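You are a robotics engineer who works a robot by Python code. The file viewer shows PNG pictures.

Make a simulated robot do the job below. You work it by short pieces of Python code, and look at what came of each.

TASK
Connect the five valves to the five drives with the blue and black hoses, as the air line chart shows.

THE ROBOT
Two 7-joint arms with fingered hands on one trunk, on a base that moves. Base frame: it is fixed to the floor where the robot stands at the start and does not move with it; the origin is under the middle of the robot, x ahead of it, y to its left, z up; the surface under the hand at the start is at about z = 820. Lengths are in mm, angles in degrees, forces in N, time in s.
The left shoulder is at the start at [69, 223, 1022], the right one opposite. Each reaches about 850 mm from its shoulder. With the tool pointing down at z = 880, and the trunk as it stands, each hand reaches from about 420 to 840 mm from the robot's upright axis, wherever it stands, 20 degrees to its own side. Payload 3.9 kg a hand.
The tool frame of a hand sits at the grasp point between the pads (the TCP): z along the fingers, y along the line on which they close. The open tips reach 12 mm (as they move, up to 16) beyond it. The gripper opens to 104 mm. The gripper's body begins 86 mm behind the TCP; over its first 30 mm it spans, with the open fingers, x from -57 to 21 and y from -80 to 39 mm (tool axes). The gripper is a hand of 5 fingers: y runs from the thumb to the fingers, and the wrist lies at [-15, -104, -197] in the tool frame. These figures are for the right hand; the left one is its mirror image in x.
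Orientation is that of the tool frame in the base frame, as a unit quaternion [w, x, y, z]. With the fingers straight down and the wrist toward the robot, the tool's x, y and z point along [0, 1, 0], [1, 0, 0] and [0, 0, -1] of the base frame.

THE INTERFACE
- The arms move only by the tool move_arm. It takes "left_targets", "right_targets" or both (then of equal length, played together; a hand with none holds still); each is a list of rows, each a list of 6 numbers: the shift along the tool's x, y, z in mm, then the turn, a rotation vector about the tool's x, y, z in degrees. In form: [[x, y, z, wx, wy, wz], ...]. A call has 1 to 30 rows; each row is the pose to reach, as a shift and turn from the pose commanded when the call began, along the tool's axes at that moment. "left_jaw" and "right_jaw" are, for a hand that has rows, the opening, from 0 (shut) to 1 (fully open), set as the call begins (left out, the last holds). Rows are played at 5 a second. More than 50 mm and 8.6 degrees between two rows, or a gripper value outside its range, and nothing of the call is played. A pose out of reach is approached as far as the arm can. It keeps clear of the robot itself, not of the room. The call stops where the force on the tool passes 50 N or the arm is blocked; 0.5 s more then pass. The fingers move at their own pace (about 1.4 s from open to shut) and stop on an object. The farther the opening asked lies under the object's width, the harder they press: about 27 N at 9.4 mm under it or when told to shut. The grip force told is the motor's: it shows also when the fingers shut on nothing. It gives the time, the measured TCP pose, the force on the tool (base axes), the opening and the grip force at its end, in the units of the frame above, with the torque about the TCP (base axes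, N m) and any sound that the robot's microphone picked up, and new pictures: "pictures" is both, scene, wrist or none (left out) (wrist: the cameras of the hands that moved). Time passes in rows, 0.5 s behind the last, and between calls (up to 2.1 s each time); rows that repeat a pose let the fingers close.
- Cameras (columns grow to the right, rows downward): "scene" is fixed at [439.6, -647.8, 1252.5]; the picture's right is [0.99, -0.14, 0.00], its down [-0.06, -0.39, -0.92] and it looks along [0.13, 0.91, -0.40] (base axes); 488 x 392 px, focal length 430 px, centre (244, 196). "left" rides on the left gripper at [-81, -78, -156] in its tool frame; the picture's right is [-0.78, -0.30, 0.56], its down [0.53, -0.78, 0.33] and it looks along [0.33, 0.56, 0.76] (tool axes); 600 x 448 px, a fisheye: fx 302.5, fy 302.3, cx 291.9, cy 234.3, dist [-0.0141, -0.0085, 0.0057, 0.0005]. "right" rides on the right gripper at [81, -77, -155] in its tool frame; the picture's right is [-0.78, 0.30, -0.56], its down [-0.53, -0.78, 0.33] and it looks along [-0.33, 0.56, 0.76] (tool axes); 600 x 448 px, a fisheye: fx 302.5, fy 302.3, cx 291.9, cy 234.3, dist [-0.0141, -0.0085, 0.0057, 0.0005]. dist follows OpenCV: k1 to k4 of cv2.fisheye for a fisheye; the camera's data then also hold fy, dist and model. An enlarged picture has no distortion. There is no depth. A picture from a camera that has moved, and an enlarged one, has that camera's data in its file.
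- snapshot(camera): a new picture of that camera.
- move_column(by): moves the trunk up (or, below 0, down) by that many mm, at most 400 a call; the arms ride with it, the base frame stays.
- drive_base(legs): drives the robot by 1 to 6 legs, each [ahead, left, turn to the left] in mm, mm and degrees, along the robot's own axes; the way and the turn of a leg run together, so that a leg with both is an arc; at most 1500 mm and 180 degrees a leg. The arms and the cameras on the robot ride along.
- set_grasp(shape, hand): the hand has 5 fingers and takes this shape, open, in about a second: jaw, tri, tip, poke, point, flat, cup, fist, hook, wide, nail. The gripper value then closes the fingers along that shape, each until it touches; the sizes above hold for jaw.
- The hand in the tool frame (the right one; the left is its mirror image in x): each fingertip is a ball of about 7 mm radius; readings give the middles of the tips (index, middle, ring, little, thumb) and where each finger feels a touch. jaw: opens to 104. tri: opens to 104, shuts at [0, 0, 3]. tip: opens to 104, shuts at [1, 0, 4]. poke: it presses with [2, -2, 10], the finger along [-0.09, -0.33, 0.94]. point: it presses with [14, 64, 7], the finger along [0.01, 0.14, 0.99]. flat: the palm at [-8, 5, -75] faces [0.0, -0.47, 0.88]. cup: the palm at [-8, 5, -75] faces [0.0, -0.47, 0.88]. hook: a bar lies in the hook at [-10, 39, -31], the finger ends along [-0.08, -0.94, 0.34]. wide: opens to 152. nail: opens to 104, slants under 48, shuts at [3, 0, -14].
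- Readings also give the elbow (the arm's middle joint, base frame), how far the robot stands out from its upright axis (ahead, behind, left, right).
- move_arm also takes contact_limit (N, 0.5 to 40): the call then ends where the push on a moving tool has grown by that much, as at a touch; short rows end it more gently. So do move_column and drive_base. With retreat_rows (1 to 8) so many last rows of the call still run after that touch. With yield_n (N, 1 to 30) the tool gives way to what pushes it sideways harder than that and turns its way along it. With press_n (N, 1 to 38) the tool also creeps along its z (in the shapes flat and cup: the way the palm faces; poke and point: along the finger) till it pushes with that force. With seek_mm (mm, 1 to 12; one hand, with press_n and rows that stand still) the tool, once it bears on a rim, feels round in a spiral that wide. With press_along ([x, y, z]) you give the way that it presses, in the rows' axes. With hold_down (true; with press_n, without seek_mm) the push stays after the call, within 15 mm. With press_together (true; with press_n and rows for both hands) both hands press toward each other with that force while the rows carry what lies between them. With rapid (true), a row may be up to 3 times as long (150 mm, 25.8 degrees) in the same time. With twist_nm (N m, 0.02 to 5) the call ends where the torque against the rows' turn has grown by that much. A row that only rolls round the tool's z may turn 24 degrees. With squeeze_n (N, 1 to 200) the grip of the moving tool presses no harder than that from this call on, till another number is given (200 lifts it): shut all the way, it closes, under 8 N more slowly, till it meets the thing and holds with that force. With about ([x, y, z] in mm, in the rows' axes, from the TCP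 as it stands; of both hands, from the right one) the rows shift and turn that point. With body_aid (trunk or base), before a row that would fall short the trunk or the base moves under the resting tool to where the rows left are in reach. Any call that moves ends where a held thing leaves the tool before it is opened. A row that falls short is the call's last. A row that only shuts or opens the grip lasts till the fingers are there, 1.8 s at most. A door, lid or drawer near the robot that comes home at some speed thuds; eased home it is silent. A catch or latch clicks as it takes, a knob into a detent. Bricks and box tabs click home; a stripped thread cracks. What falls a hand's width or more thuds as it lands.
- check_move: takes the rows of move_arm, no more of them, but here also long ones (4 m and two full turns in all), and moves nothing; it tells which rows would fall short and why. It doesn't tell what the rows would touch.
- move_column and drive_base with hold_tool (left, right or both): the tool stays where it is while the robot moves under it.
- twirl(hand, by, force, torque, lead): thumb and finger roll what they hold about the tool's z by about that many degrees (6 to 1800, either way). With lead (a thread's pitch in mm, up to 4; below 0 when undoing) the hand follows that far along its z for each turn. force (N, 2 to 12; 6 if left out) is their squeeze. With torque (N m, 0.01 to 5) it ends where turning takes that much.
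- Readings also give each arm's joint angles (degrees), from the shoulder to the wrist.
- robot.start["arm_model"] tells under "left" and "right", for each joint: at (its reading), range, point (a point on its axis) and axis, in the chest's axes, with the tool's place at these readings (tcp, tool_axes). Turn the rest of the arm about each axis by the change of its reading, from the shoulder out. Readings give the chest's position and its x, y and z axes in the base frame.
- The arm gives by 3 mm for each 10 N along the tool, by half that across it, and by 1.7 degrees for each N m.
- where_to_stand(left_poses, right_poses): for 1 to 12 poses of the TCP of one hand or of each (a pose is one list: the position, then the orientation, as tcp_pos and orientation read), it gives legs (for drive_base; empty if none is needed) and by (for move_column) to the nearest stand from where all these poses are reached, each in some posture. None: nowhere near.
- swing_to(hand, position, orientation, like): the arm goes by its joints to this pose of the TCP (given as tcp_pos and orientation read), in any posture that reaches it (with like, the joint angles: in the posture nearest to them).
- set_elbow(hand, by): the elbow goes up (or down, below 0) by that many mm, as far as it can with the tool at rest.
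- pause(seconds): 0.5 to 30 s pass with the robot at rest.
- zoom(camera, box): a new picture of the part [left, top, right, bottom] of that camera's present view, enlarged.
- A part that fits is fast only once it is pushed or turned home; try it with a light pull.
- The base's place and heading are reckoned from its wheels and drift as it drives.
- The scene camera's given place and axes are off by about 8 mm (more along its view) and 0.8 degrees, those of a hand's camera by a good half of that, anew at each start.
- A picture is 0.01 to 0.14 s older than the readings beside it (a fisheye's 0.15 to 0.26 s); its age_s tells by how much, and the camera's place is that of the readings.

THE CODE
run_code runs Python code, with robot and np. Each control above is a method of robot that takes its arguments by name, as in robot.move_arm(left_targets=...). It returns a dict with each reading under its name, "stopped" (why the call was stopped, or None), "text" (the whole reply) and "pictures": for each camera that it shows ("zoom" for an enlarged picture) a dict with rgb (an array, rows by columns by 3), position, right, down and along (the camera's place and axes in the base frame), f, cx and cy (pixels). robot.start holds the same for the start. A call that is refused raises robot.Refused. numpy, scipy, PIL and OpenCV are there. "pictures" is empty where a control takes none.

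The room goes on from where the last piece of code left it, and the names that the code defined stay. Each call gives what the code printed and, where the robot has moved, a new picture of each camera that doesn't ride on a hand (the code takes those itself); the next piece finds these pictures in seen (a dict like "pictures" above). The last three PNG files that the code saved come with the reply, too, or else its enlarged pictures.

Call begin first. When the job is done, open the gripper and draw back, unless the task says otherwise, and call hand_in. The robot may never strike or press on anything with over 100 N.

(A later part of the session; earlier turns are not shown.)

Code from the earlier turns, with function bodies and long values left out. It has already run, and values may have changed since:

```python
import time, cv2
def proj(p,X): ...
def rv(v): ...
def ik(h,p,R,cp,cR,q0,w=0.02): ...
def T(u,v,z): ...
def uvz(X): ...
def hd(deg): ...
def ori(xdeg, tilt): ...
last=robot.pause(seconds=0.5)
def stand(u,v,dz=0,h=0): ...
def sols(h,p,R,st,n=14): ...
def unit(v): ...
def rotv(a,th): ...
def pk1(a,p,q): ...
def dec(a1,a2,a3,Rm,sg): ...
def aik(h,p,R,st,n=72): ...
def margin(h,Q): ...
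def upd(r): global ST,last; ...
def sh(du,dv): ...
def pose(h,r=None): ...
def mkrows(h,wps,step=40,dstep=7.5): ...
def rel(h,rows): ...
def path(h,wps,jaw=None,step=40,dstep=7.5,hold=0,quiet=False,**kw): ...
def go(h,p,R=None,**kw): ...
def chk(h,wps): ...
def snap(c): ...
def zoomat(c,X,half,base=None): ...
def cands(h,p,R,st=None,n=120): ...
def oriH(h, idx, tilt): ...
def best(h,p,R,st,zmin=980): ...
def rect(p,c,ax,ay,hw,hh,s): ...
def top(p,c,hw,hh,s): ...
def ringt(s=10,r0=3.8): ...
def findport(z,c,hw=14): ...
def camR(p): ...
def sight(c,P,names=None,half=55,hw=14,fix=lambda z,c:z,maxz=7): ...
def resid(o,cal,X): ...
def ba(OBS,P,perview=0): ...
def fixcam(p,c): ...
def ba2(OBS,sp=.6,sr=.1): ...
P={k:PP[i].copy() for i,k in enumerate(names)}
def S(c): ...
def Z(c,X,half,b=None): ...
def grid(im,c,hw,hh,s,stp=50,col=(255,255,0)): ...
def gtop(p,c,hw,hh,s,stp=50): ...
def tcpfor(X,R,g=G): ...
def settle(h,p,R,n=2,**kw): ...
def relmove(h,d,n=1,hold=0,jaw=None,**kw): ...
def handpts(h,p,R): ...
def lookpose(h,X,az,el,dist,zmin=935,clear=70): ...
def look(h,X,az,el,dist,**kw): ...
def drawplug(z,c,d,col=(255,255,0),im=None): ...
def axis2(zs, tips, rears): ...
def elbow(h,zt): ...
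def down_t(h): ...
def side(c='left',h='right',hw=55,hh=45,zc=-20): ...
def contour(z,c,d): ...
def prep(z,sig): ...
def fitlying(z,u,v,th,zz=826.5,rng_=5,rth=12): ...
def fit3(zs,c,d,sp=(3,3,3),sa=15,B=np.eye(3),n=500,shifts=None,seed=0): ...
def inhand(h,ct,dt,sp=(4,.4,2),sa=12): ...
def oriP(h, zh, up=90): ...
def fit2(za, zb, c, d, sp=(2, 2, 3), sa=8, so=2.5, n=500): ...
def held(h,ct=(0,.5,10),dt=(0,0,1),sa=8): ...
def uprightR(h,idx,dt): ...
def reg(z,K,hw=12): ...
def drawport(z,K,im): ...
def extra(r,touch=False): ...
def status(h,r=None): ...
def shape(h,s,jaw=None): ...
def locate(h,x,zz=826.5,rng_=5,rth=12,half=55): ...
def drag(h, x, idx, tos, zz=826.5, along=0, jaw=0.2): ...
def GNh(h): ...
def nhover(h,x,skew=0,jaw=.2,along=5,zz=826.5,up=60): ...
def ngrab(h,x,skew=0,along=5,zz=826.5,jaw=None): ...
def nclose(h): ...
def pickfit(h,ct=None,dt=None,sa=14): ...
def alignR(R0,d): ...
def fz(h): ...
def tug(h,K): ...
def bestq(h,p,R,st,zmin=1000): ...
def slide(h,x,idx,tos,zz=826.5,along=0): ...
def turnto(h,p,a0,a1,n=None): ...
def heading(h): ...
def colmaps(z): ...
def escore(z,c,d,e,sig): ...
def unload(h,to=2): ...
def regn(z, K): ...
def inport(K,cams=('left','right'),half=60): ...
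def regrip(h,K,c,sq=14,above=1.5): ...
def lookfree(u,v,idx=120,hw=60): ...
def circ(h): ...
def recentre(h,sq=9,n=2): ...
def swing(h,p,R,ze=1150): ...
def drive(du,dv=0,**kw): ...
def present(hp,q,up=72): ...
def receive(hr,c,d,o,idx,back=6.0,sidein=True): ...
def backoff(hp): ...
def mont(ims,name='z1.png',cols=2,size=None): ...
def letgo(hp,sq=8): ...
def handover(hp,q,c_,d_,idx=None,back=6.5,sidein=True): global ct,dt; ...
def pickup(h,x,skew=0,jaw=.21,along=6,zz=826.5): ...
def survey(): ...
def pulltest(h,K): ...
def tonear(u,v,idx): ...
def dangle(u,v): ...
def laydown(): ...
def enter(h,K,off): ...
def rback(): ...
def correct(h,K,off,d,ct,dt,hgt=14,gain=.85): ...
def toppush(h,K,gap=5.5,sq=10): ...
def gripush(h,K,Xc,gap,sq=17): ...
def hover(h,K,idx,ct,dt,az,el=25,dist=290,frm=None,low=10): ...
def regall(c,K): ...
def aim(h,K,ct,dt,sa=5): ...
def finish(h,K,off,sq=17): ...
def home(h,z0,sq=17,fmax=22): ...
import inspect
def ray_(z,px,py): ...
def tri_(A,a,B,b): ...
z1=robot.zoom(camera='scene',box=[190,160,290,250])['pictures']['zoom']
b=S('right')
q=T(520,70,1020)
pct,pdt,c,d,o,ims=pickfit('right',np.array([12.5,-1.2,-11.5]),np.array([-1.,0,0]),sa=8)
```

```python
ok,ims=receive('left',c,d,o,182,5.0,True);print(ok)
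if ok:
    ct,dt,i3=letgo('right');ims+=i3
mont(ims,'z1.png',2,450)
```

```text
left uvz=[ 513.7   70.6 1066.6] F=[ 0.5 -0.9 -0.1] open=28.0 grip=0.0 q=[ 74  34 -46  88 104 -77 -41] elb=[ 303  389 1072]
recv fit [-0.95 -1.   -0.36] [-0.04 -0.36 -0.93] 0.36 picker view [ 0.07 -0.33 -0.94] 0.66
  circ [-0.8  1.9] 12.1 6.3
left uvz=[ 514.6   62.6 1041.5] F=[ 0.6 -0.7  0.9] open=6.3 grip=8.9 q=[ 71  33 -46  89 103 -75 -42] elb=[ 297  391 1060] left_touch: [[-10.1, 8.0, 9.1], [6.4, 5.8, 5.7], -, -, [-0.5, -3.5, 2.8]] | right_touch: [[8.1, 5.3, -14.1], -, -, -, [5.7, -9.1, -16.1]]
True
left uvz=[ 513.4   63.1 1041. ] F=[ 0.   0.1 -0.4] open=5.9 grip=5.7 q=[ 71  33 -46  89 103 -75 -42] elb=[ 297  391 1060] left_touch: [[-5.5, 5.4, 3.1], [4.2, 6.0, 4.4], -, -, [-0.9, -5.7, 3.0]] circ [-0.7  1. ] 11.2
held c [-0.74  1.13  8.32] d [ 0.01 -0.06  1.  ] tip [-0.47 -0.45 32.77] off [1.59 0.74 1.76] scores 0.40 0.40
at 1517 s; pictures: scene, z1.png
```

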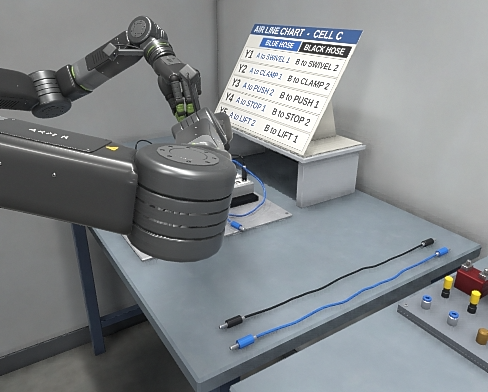

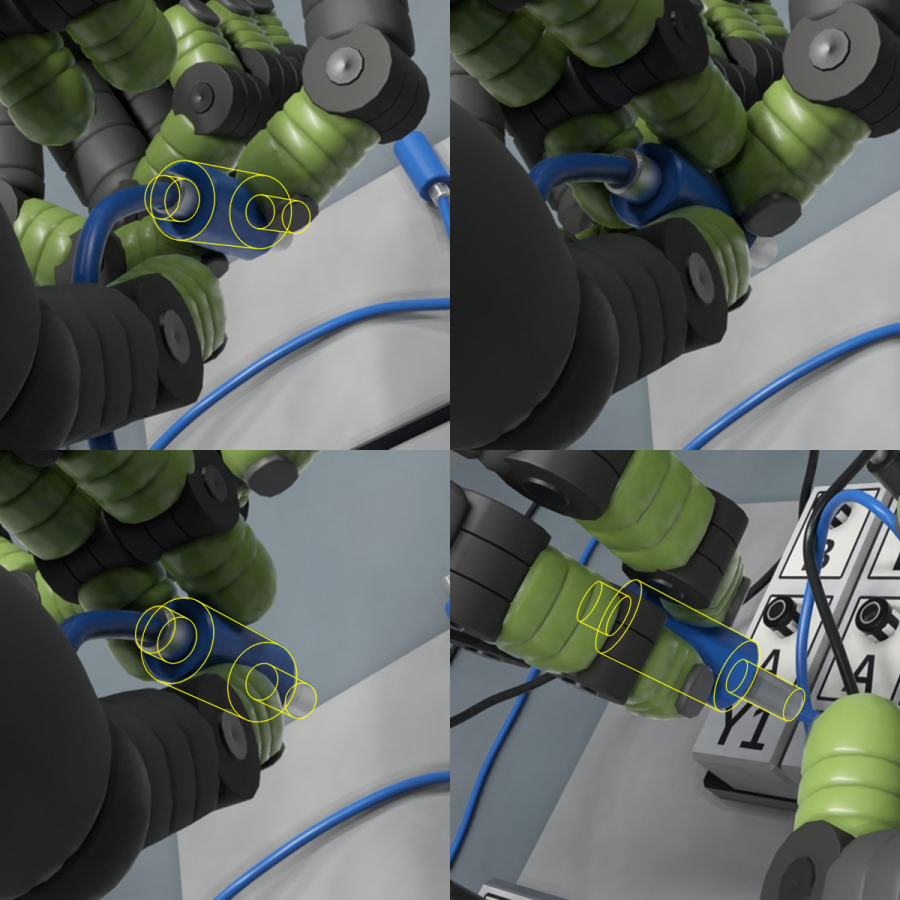

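```python
backoff('right');K='Y2A'
off,d,ct2,dt2,ims=hover('left',K,205,ct,dt,235,el=30,frm=T(2,-9,0),low=10)
mont(ims+[S('right'),S('left')],'z1.png',2,500)
```

```text
right uvz=[ 471.2 -118.3 1038.3] F=[-0.2  0.3 -0.1] open=27.1 grip=0.1 q=[ 87  51 -67 118  73 -74  56] elb=[ 253 -465 1130]
left uvz=[611.  183.6 927.3] F=[-0.1 -0.4  0.2] open=5.8 grip=5.9 q=[ 72  34 -54  66  92 -73 -43] elb=[ 296  395 1057] [-0.2  1.4]
right uvz=[ 655.2    4.3 1001.3] F=[-0.4 -0.5  1.4] open=27.1 grip=0.2 q=[ 73  30 -74  91  19 -26  35] elb=[ 308 -369 1057]
aim tip off [ 0.09  1.25 15.92] own [ 0.16  1.21 15.92] tilt [-2.18 -0.81] port [-1.42 -0.33] [2.88 2.49] sc 0.90 0.91 0.41 0.47
at 1531 s; pictures: scene, z1.png
```

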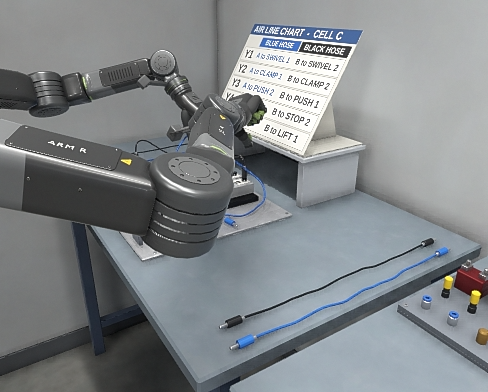

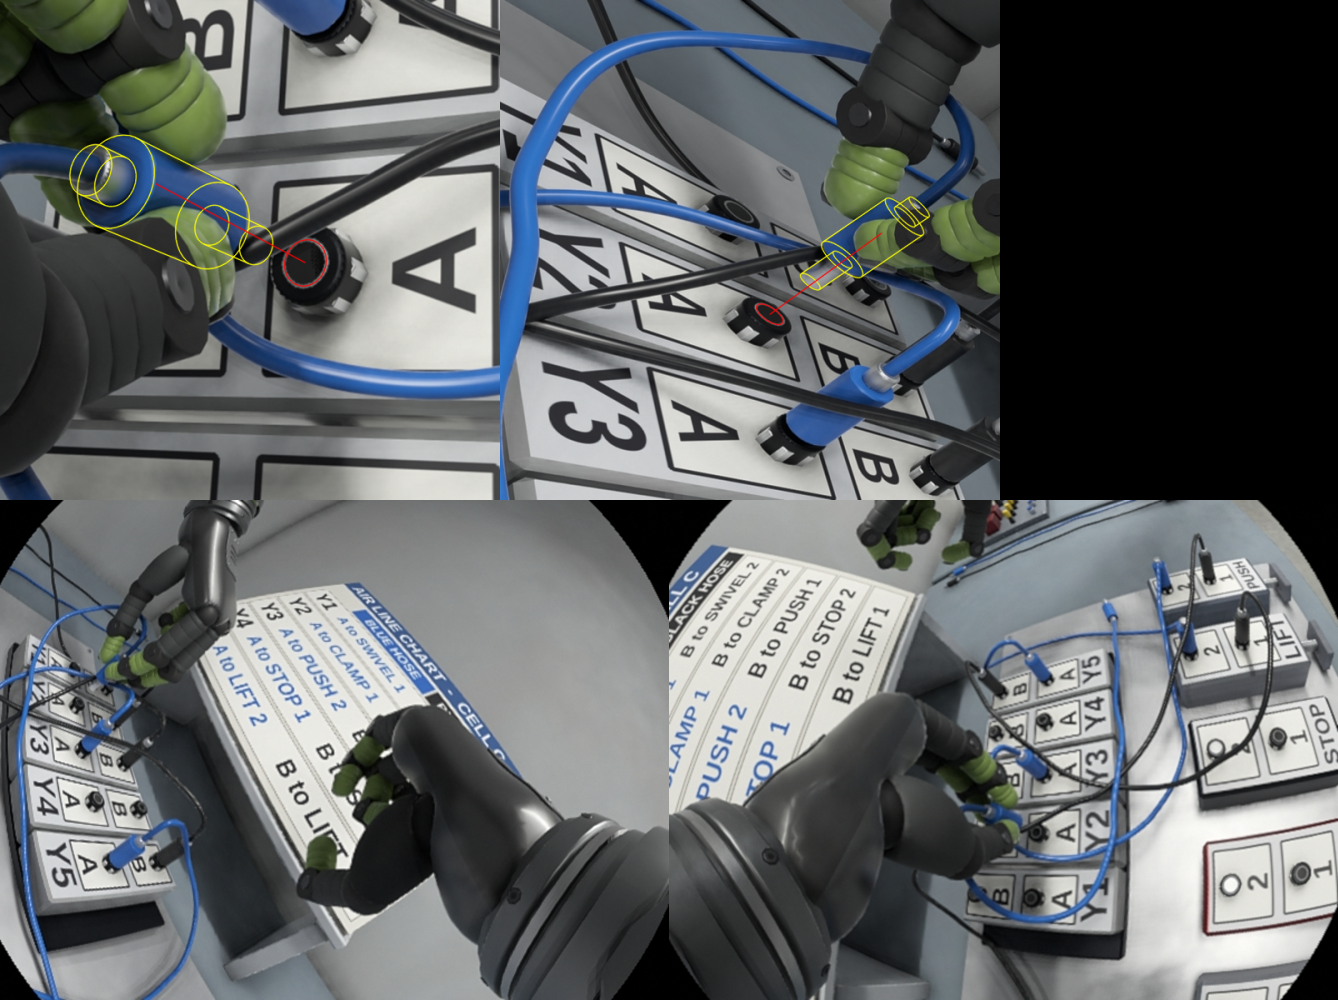

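```python
n_=T(-0.6,0.8,0);p,Rm=pose('left');base=p-off
path('left',[(base-7*n_+[0,0,16],Rm),(base-7*n_+[0,0,3],Rm),(base+[0,0,3],Rm)],step=3,contact_limit=3,hold=1);print(status('left'))
off,d,ct2,dt2,ims=aim('left',K,ct2,dt2,sa=4)
mont(ims,'z1.png',2,600)
```

```text
left uvz=[612.5 180.4 913.4] F=[-0.3 -0.2 -0.3] open=5.8 grip=5.0 q=[ 70  34 -53  66  91 -72 -44] elb=[ 295  390 1052]
aim tip off [ 0.27 -1.95  4.08] own [ 0.86 -2.24  4.08] tilt [-2.4 -1.1] port [-0.87  1.67] [1.98 2.16] sc -1.00 -3.00 0.45 0.51
at 1533 s; pictures: scene, z1.png
```

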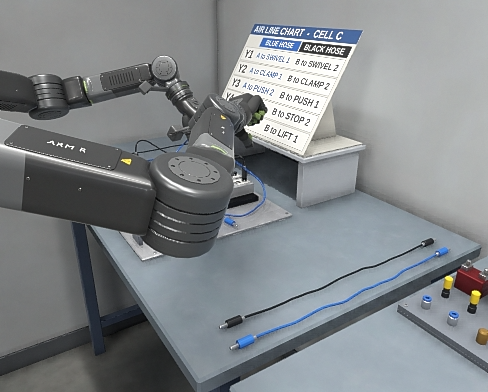

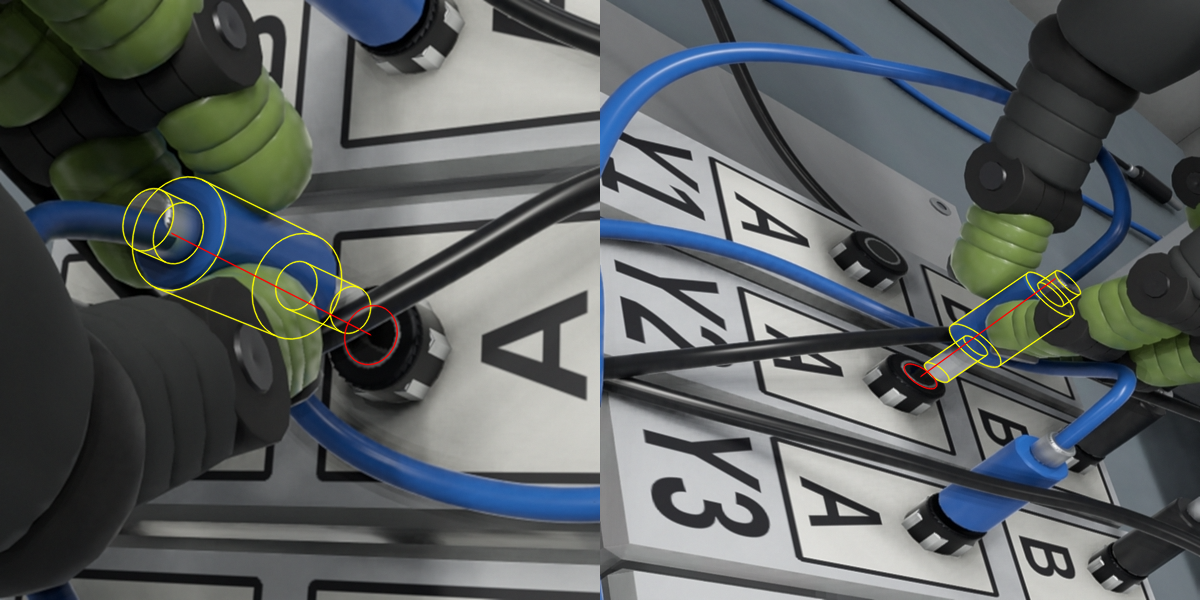

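```python
p,Rm=pose('left');base=p-off
go('left',base-15*n_+[0,0,2.5],Rm,step=3,contact_limit=3,hold=2);print(status('left'))
X=P[K]+[0,0,12]
ims=[Z('left',X,45),Z('right',X,45)]
mont([drawport(z,K,z['rgb'].copy()) for z in ims],'z1.png',2,600)
```

```text
left uvz=[620.3 170.3 913.7] F=[-0.   0.1  0.2] open=5.7 grip=5.5 q=[ 71  32 -54  63  90 -72 -44] elb=[ 301  380 1056]
at 1535 s; pictures: scene, z1.png
```

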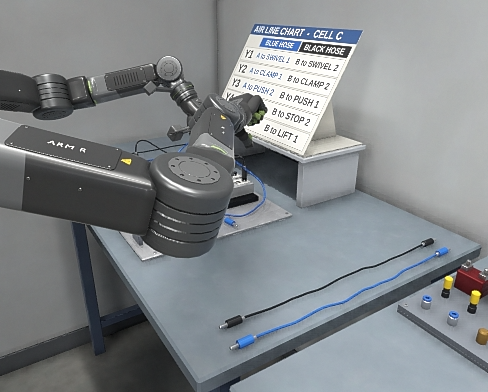

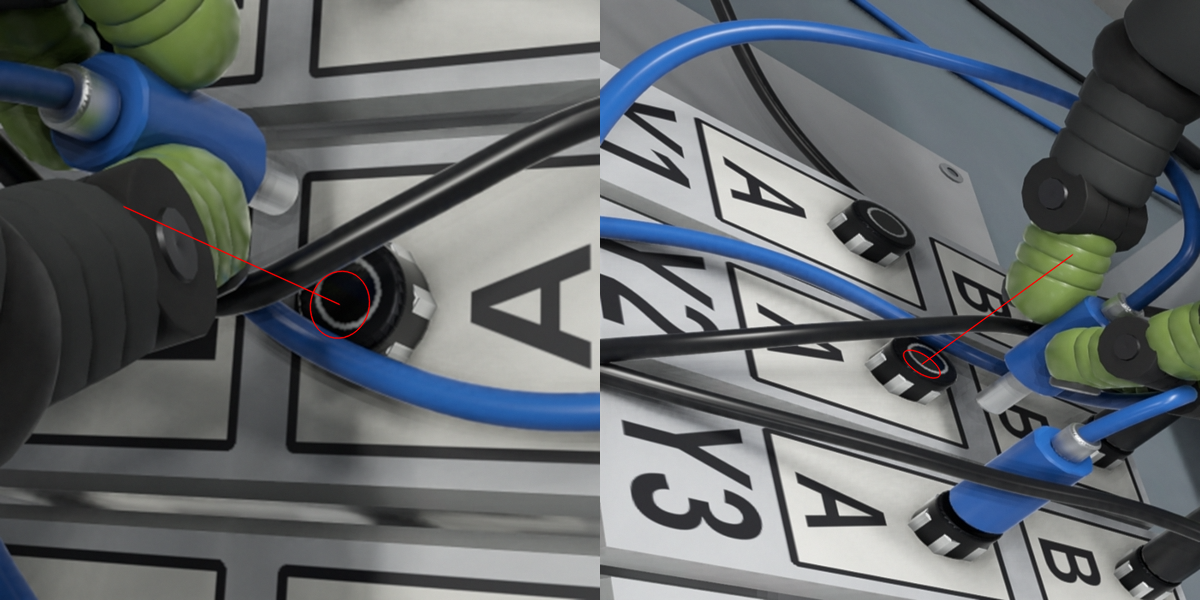

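```python
def curve3(za,pa,zb,pb,X0):
    from scipy.interpolate import interp1d
    pb=np.array(pb,float);t=np.linspace(0,len(pb)-1,400);pb=interp1d(np.arange(len(pb)),pb,axis=0)(t)
    out=[]
    for a in pa:
        ra=ray_(za,*a);bst=None
        for b_ in pb:
            A,B=tri_(za['position'],ra,zb['position'],ray_(zb,*b_));e=np.linalg.norm(A-B)
            if bst is None or e<bst[0]: bst=(e,A)
        out.append(np.r_[uvz(bst[1]-X0),bst[0]].round(1))
    return np.array(out)
print(uvz(ims[0]['position']),uvz(ims[1]['position']))
print(curve3(ims[0],[(600,110),(500,165),(400,225),(350,252),(300,280),(260,297),(220,305)],ims[1],[(0,352),(100,345),(200,337),(300,327),(400,325),(440,330),(500,350)],P[K]))
print(curve3(ims[0],[(600,410),(500,410),(400,385),(330,355),(260,312)],ims[1],[(0,228),(100,238),(200,265),(300,315),(400,365),(500,398),(560,395)],P[K]))
b=S('left');mont([Z('left',X,110),Z('right',X,90)],'z1.png',2,600)
```

```text
[ 511.22  222.13 1066.87] [ 459.25  -28.38 1036.96]
[[-33.6 -18.4   6.9   0.1]
 [-23.5 -12.3   9.5   0.1]
 [-13.1  -5.8  11.7   0. ]
 [ -7.7  -2.8  12.6   0.1]
 [ -2.2   0.3  13.4   0.1]
 [  2.    2.2  14.5   0.1]
 [  5.8   3.4  16.5   0. ]]
[[-31.5  11.6   1.9   0. ]
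 [-21.3  12.    3.4   0.1]
 [-10.    9.6   4.    0.1]
 [ -1.9   6.7   5.1   0. ]
 [  6.1   2.3   7.2   0.1]]
at 1535 s; pictures: z1.png
```

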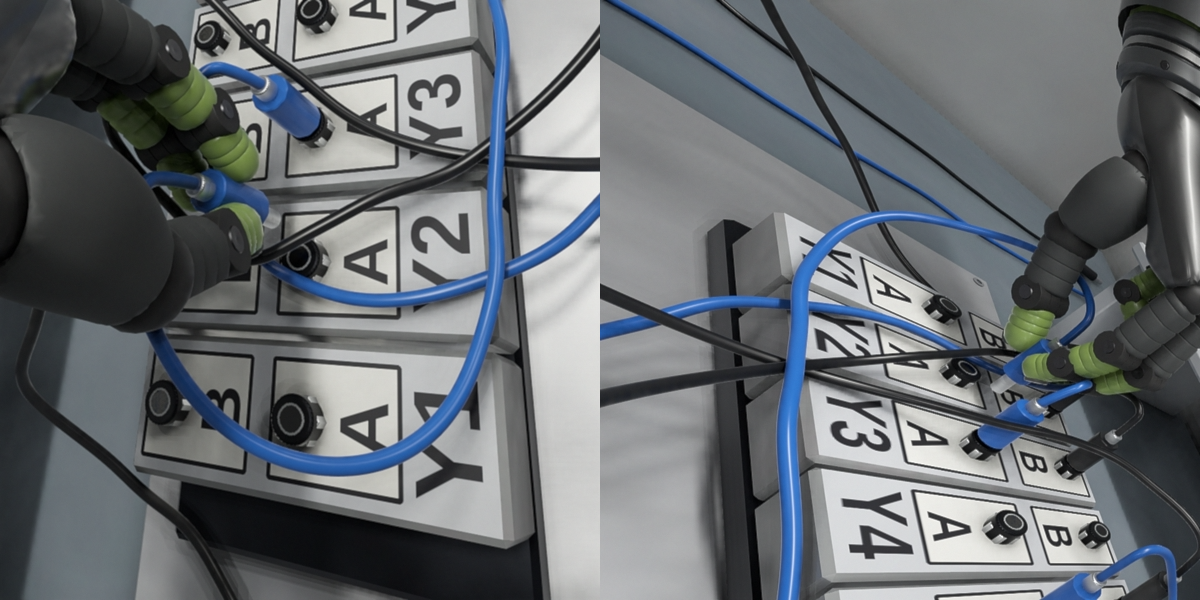

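```python
off,d,ct2,dt2,i0=aim('left',K,ct2,dt2,sa=3)
p,Rm=pose('left');base=p-off
path('left',[(base+1.5*n_+[0,0,2.5],Rm)],step=3,contact_limit=3,hold=2)
go('left',base+[0,0,2.5],Rm,hold=1)
off,d,ct2,dt2,ims=aim('left',K,ct2,dt2,sa=3);print(uvz(pose('left')[0]-base))
mont(i0+ims,'z1.png',2,550)
```

```text
aim tip off [  8.91 -11.66   3.4 ] own [  7.98 -11.25   3.4 ] tilt [-2.15 -1.22] port [-1.02 -1.27] [1.85 2.88] sc 0.82 0.87 0.45 0.49
aim tip off [-0.82  1.16  3.11] own [-1.34  1.42  3.11] tilt [-1.59 -1.73] port [-0.17 -1.46] [1.96 2.15] sc -1.00 -3.00 0.46 0.53
[1.   0.01 3.5 ]
at 1537 s; pictures: scene, z1.png
```

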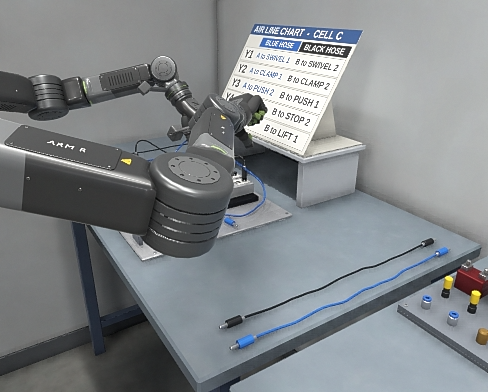

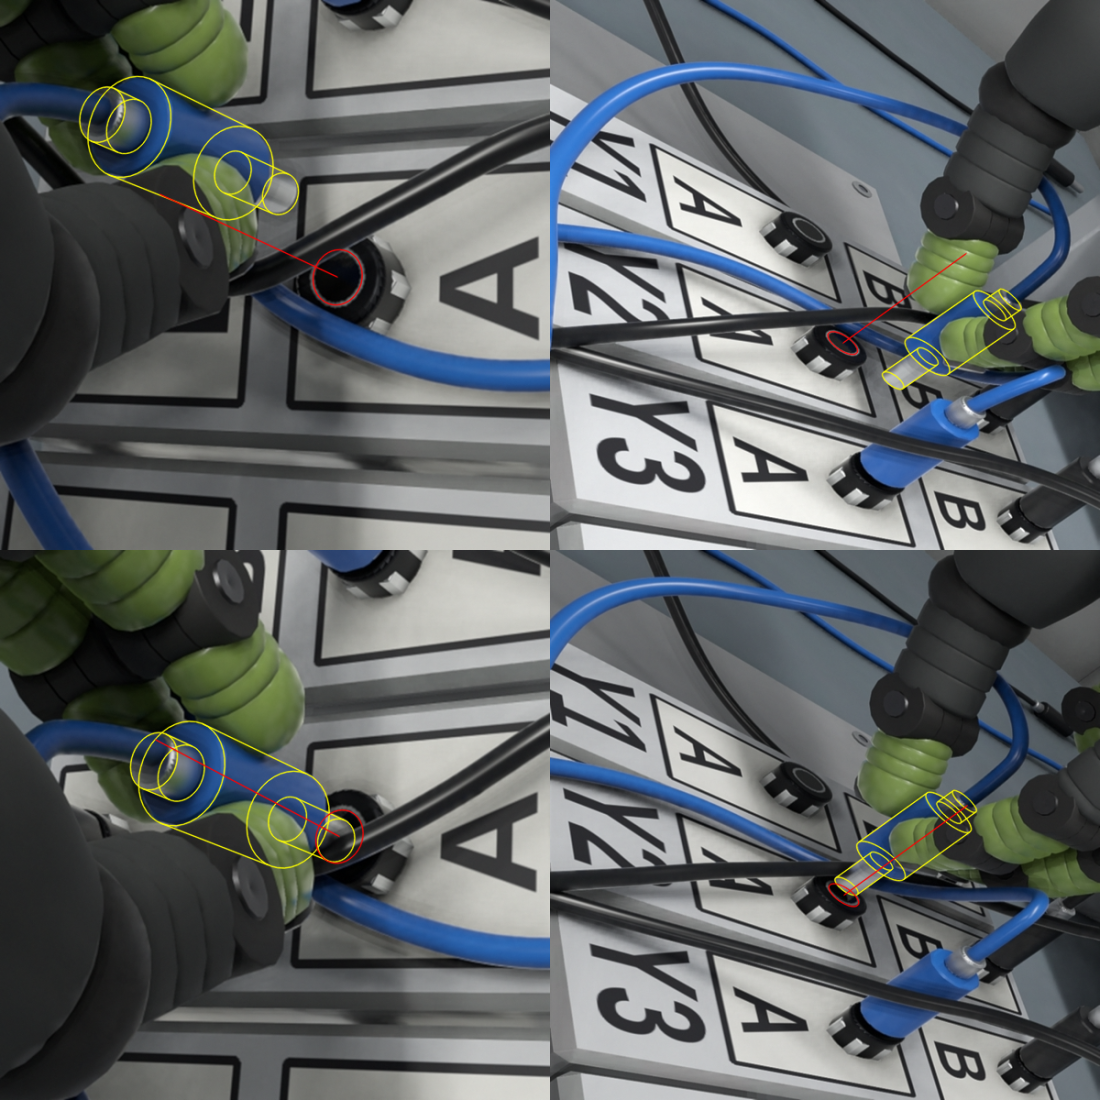

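```python
z0,dep=enter('left',K,off);print(status('left'))
X=P[K]+[0,0,8]
mont([Z('left',X,40),Z('right',X,40)],'z1.png',2,600)
```

```text
enter 0.7:3.4 1.2:6.6 1.6:7.9 [-0.2  1.   7.9] [0.2 1.1]
left uvz=[612.2 181.3 909.1] F=[-0.2  1.   7.9] open=3.4 grip=10.9 q=[ 69  34 -53  65  91 -71 -44] elb=[ 292  392 1047]
at 1542 s; pictures: scene, z1.png
```

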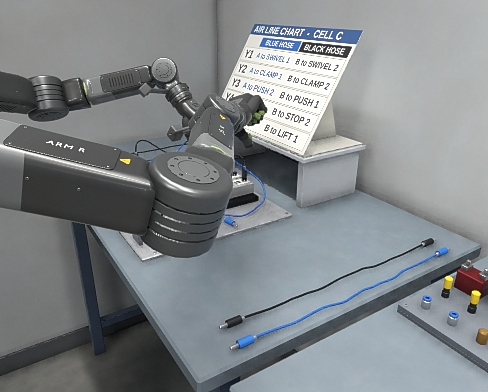

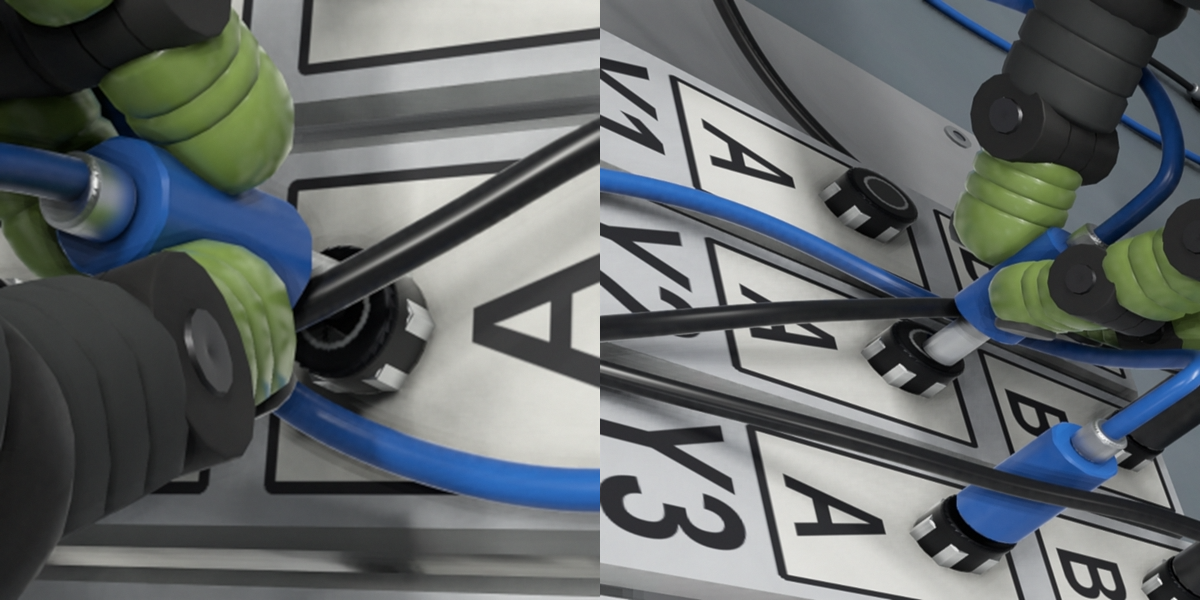

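```python
relmove('left',T(0,0,6),3,hold=2,jaw=0,squeeze_n=8);print(status('left'))
off,d,ct2,dt2,ims=aim('left',K,ct2,dt2,sa=4)
X=P[K]+[0,0,4]
mont(ims+[Z('left',X,22),Z('right',X,25)],'z1.png',2,550)
```

```text
left uvz=[612.1 181.5 911.1] F=[0.3 0.2 1.4] open=3.0 grip=5.9 q=[ 70  34 -53  66  91 -72 -44] elb=[ 292  392 1047]
aim tip off [ 0.05 -1.45  0.75] own [-0.31 -1.27  0.75] tilt [-3.01 -2.28] port [-0.81  0.69] [2.29 2.3 ] sc -1.00 -3.00 0.39 0.54
at 1543 s; pictures: scene, z1.png
```

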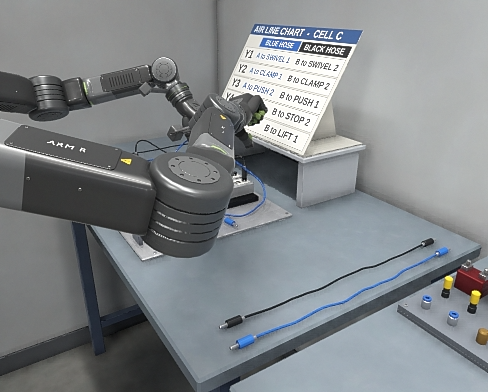

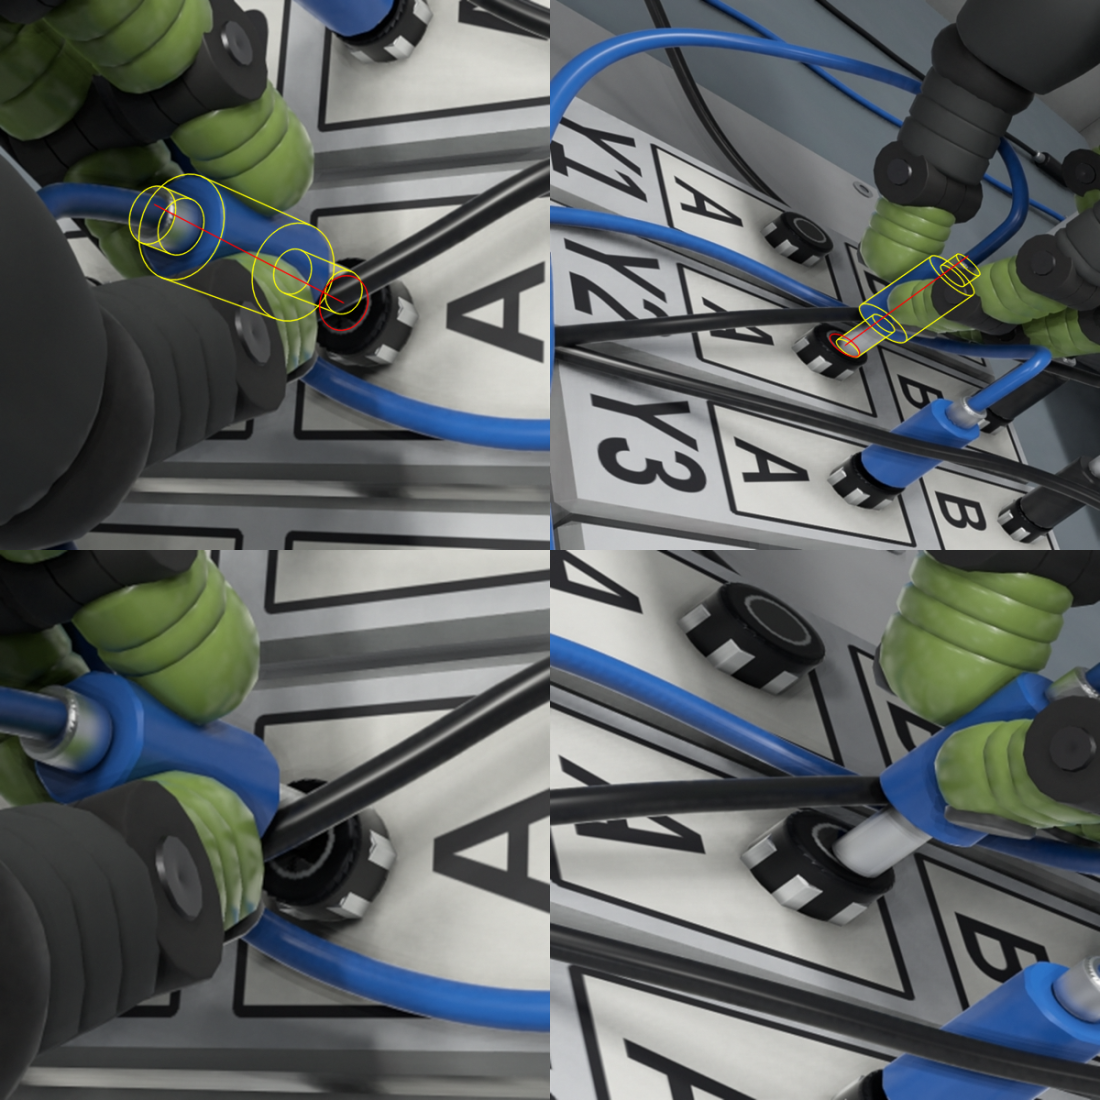

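```python
pb=pose('left')[0]-T(0.5,-2.0,0.3)
relmove('left',T(0,0,2.5),1,hold=1)
settle('left',pb+[0,0,2.5],pose('left')[1],n=2,hold=1)
off=pose('left')[0]-pb;print(uvz(off))
z0,dep=enter('left',K,off);print(status('left'))
X=P[K]+[0,0,8]
mont([Z('left',X,30),Z('right',X,30)],'z1.png',2,600)
```

```text
[-0.62 -2.05  2.6 ]
enter 0.9:0.5 3.8:1.6 4.3:3.1 4.8:5.0 7.3:5.6 7.1:7.8 [0.  0.7 7.8] [-0.1  1.1]
left uvz=[612.  182.8 903.7] F=[0.  0.7 7.8] open=2.7 grip=11.0 q=[ 69  34 -54  65  92 -70 -45] elb=[ 293  391 1049]
at 1552 s; pictures: scene, z1.png
```

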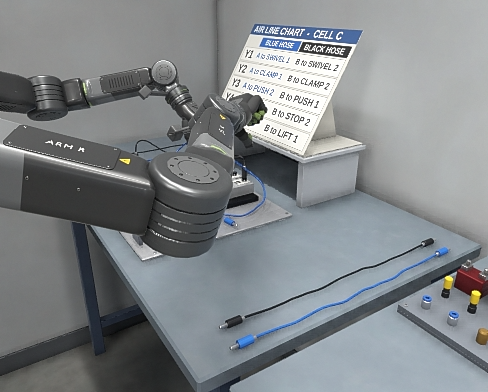

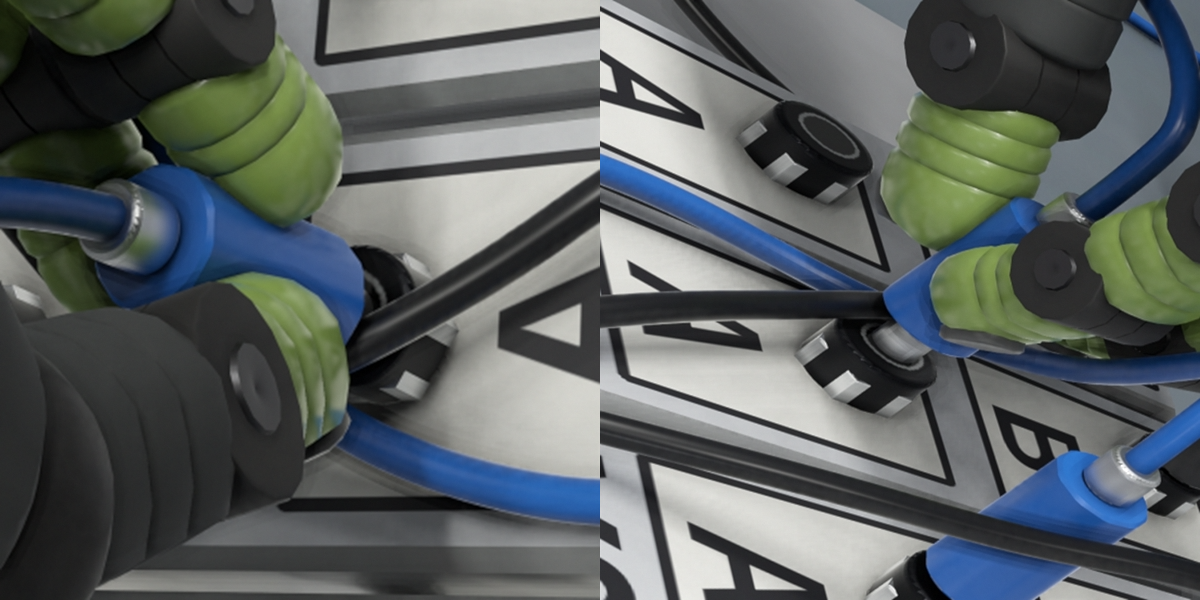

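```python
cc,r=circ('left');p,Rm=pose('left');ax=p+Rm@[cc[0],cc[1],3]
unload('left',1);relmove('left',T(0,0,.5),1,hold=4,jaw=.19)
relmove('left',T(0,0,30),5,contact_limit=4);relmove('left',T(0,0,25),3,hold=3);print(status('left'))
X=P[K]+[0,0,12]
mont([Z('left',X,45),Z('right',X,45)],'z1.png',2,600)
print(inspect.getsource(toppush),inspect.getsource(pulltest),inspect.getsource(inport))
```

```text
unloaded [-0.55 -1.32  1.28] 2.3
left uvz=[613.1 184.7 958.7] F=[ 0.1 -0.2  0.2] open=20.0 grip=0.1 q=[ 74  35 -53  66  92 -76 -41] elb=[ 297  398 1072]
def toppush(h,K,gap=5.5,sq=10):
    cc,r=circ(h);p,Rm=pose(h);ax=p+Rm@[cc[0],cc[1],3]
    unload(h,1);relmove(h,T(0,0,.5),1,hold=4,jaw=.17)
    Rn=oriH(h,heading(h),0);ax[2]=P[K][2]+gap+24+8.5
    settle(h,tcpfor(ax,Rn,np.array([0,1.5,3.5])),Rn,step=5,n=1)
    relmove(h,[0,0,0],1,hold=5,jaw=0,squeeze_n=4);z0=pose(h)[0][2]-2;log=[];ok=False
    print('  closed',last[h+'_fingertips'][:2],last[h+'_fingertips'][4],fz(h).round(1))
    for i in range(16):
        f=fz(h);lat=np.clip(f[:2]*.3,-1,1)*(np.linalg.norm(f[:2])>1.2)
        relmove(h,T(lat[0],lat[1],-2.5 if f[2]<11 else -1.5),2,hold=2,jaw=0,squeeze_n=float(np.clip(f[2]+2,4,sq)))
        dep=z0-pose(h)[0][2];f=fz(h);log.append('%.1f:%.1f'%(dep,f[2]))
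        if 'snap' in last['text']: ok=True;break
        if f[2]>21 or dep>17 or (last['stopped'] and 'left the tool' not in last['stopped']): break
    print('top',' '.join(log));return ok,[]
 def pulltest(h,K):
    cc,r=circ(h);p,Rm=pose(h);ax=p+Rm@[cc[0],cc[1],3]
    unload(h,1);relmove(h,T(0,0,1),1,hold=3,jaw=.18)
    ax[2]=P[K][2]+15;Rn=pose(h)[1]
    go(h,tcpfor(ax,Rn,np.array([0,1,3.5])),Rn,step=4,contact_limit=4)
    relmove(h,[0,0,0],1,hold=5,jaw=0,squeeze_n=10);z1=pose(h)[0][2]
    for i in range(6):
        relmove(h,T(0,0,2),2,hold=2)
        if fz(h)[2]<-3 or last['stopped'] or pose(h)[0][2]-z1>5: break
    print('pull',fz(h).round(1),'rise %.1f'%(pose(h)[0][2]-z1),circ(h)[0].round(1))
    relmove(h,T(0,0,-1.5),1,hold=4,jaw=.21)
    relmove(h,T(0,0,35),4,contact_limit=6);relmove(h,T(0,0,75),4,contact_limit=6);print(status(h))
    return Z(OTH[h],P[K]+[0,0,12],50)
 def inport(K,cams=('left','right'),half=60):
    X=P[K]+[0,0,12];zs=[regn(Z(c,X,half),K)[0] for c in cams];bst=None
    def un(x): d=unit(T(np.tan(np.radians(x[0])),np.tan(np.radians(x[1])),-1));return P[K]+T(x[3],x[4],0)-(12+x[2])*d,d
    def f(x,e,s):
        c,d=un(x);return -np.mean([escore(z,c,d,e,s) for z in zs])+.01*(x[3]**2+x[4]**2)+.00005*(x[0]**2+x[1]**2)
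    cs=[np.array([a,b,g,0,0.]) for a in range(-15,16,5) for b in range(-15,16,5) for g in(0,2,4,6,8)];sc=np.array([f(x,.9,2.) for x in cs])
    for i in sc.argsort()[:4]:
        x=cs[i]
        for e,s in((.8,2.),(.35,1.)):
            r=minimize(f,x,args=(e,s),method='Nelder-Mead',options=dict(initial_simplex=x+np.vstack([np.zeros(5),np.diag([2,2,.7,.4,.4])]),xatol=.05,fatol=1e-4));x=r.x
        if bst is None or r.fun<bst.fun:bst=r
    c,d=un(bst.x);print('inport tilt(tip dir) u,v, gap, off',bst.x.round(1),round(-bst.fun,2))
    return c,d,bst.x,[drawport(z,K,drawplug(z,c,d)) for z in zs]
at 1559 s; pictures: scene, z1.png
```

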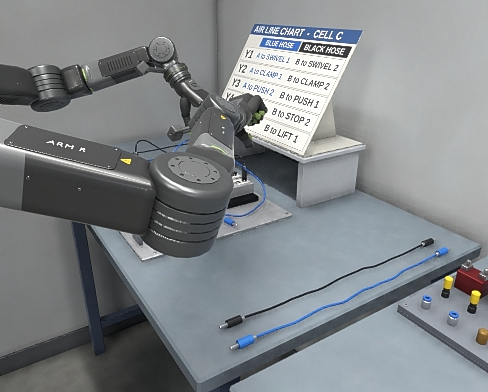

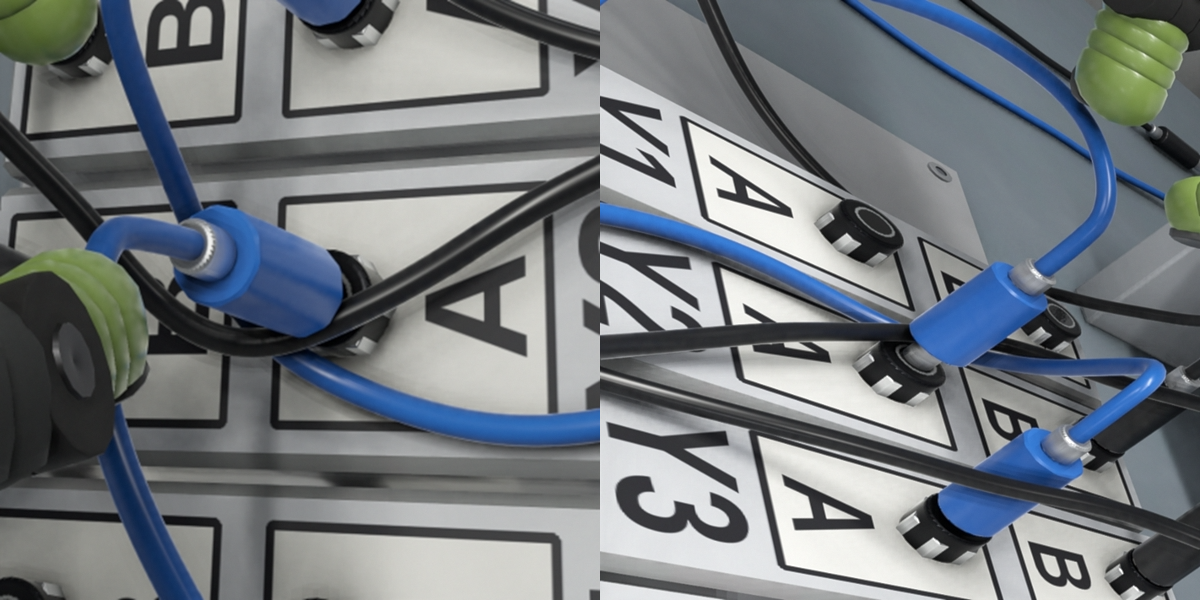

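```python
za=Z('left',X,45);zb=Z('right',X,45)
c,d,xx,ii=inport(K)
za_,oa=regn(za,K)[:2];zb_,ob=regn(zb,K)[:2];print(oa,ob)
print(curve3(za_,[(600,165),(500,222),(400,285),(370,305),(340,325),(310,338),(280,345),(220,340),(160,305),(100,230)],zb_,[(0,345),(100,340),(200,335),(310,330),(400,345),(500,375),(600,402)],P[K]))
print(curve3(za_,[(600,420),(500,430),(400,410),(330,380),(280,355),(230,318),(185,205),(140,100)],zb_,[(0,215),(100,245),(200,290),(280,322),(380,360),(480,370),(550,370)],P[K]))
mont(ii+[Z('left',P[K]+[0,0,4],22),Z('right',P[K]+[0,0,4],22)],'z1.png',2,550)
```

```text
inport tilt(tip dir) u,v, gap, off [-2.2 -2.9  5.7  0.6  0.2] 0.61
None [-1.18  0.62  0.  ]
[[-38.9 -17.   -1.3   0. ]
 [-26.   -9.5   0.8   0.1]
 [-12.7  -1.2   2.3   0. ]
 [ -8.5   1.5   2.6   0. ]
 [ -4.4   4.1   2.9   0.1]
 [ -0.3   5.9   3.4   0. ]
 [  3.9   7.    4.1   0. ]
 [ 11.4   6.8   7.3   0. ]
 [ 18.3   3.   12.4   0.1]
 [ 23.9  -5.7  20.6   0.1]]
[[-36.5  15.   -5.    0.1]
 [-23.3  16.2  -5.8   0.1]
 [-10.   14.   -4.4   0. ]
 [ -1.   10.6  -1.6   0. ]
 [  5.4   7.6   0.9   0. ]
 [ 11.5   3.2   4.6   0.1]
 [ 11.9  -9.2  18.5   0. ]
 [ 12.4 -20.1  31.5   0. ]]
at 1559 s; pictures: z1.png
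```

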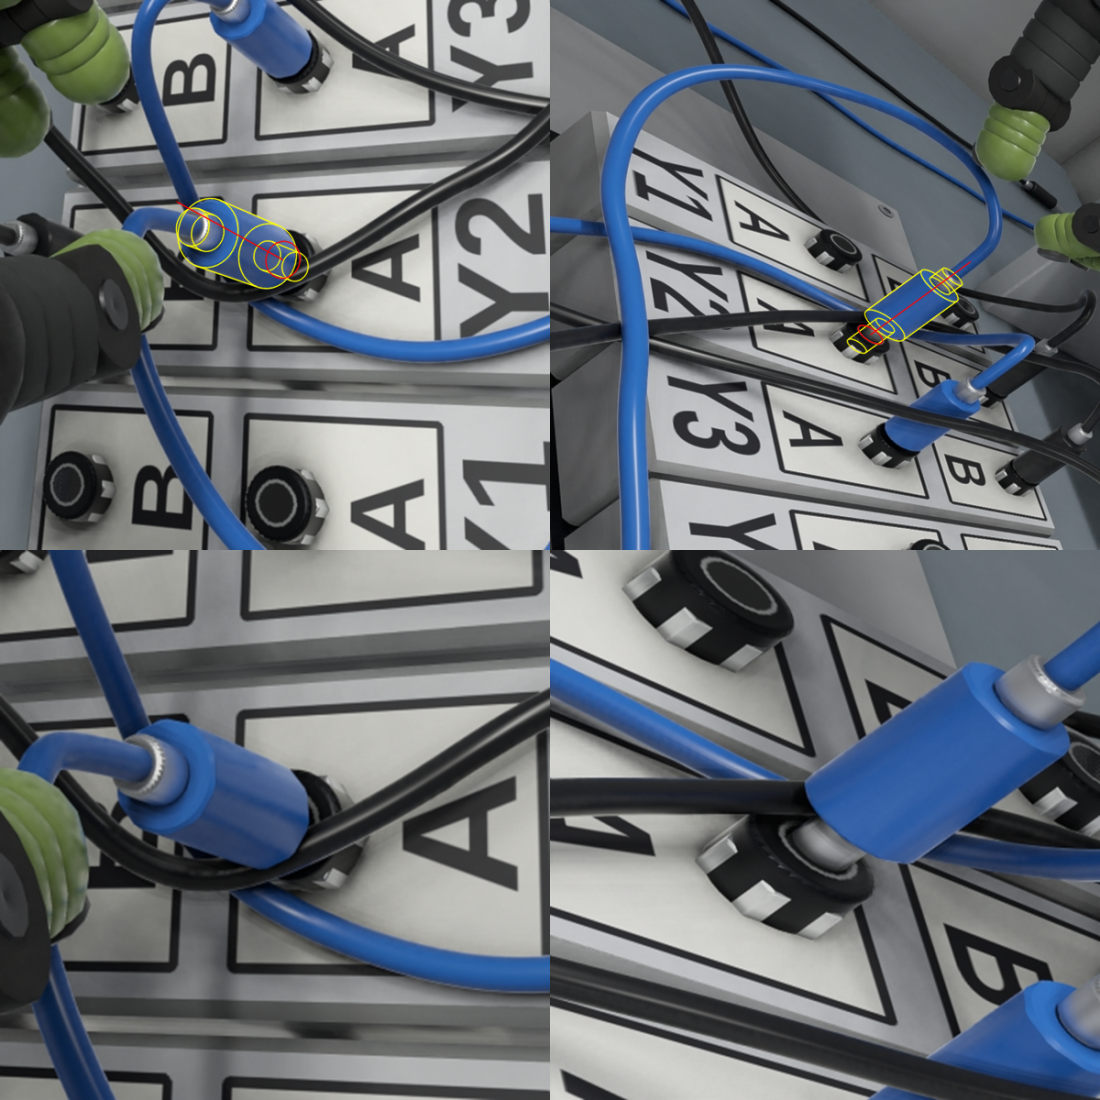

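```python
PT=np.array([-14,64,0.])  # middle of the left index tip in 'point'
def ptR(idx,t): return oriH('left',idx,0)@rv([-t,0,0])
for idx in (230,245,260,275):
    for t in (10,20,30):
        R_=ptR(idx,t);Xp=P[K]+T(-21,-21,0);p_=Xp-R_@PT
        hp=handpts('left',p_,R_);op=handpts('right',*pose('right'))
        print(idx,t,'finger',uvz(R_@[0,.14,.99]).round(2),'m',round(bestq('left',p_,R_,ST)[0],1),'clr',np.linalg.norm(hp[:,None]-op[None],axis=2).min().round(0))
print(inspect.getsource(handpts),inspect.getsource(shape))
```

```text
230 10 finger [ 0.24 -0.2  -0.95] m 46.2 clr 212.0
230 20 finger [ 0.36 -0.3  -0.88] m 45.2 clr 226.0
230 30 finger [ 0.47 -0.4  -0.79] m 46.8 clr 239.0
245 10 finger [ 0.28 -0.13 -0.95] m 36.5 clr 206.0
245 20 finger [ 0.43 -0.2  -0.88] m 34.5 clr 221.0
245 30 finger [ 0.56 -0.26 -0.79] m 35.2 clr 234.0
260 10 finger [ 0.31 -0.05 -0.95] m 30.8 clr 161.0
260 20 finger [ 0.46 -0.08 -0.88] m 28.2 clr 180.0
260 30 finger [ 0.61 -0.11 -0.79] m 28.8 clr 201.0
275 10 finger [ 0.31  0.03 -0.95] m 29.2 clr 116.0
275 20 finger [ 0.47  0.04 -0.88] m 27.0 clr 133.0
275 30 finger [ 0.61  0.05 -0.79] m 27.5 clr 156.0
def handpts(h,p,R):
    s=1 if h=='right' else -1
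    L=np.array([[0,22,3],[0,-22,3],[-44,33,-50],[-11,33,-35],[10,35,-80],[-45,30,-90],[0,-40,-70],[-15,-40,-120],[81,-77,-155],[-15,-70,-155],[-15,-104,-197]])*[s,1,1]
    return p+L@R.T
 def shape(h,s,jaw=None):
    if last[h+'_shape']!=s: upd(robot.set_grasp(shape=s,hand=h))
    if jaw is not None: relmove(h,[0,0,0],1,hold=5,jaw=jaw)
at 1559 s; pictures: none, as the robot has not moved
```

```python
def ptR(idx,t,tl): return oriH('left',idx,tl)@rv([-t,0,0])
for idx in (230,245,260):
    for tl in (15,25):
        R_=ptR(idx,12,tl);Xp=P[K]+T(-21,-21,0);p_=Xp-R_@PT
        hp=handpts('left',p_,R_);op=handpts('right',*pose('right'))
        print(idx,tl,'finger',uvz(R_@[0,.14,.99]).round(2),'m',round(bestq('left',p_,R_,ST)[0],1),'clr',np.linalg.norm(hp[:,None]-op[None],axis=2).min().round(0))
```

```text
230 15 finger [ 0.42 -0.03 -0.91] m 38.0 clr 210.0
230 25 finger [ 0.52  0.08 -0.85] m 33.8 clr 209.0
245 15 finger [ 0.41  0.08 -0.91] m 31.0 clr 195.0
245 25 finger [ 0.48  0.21 -0.85] m 28.8 clr 191.0
260 15 finger [ 0.38  0.18 -0.91] m 28.8 clr 148.0
260 25 finger [ 0.41  0.33 -0.85] m 28.8 clr 145.0
at 1559 s; pictures: none, as the robot has not moved
```

```python
relmove('left',T(-10,0,75),4)
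upd(robot.set_grasp(shape='point',hand='left'));print(last['left_fingertips'])
R_=ptR(250,6,22);Xp=P[K]+T(-21,-21,0)
path('left',[(Xp-R_@PT+[0,0,130],R_)]);settle('left',Xp-R_@PT+[0,0,22],R_,step=8,contact_limit=3,n=1);print(status('left'),last['left_fingertips'][0])
def tipw(h,i=0):
    p,Rm=pose(h);return p+Rm@np.array(last[h+'_fingertips'][i])
print(uvz(tipw('left')-P[K]))
X=P[K]+T(-15,-10,8)
def mark(z,pts):
    im=z['rgb'].copy()
    for q_ in pts:
        u_,v_=proj(z,q_);cv2.circle(im,(int(u_),int(v_)),4,(255,0,0),-1)
    return im
mont([mark(Z(c_,X,55),[tipw('left'),Xp,P[K]]) for c_ in('left','right')],'z1.png',2,600)
```

```text
[[-13.6, 64.8, -0.9], [10.0, -6.0, -55.1], [25.5, -10.5, -56.3], [36.7, -10.6, -60.2], [-19.3, 33.2, -27.7]]
left uvz=[536.2 195.7 899.6] F=[-0.2  0.4 -0.5] open=0.0 grip=0.2 q=[ 66  46 -70 114  29 -77  37] elb=[ 249  444 1048] [-14.5, 61.8, -0.6]
[-23.57 -21.76  22.55]
at 1569 s; pictures: scene, z1.png
```

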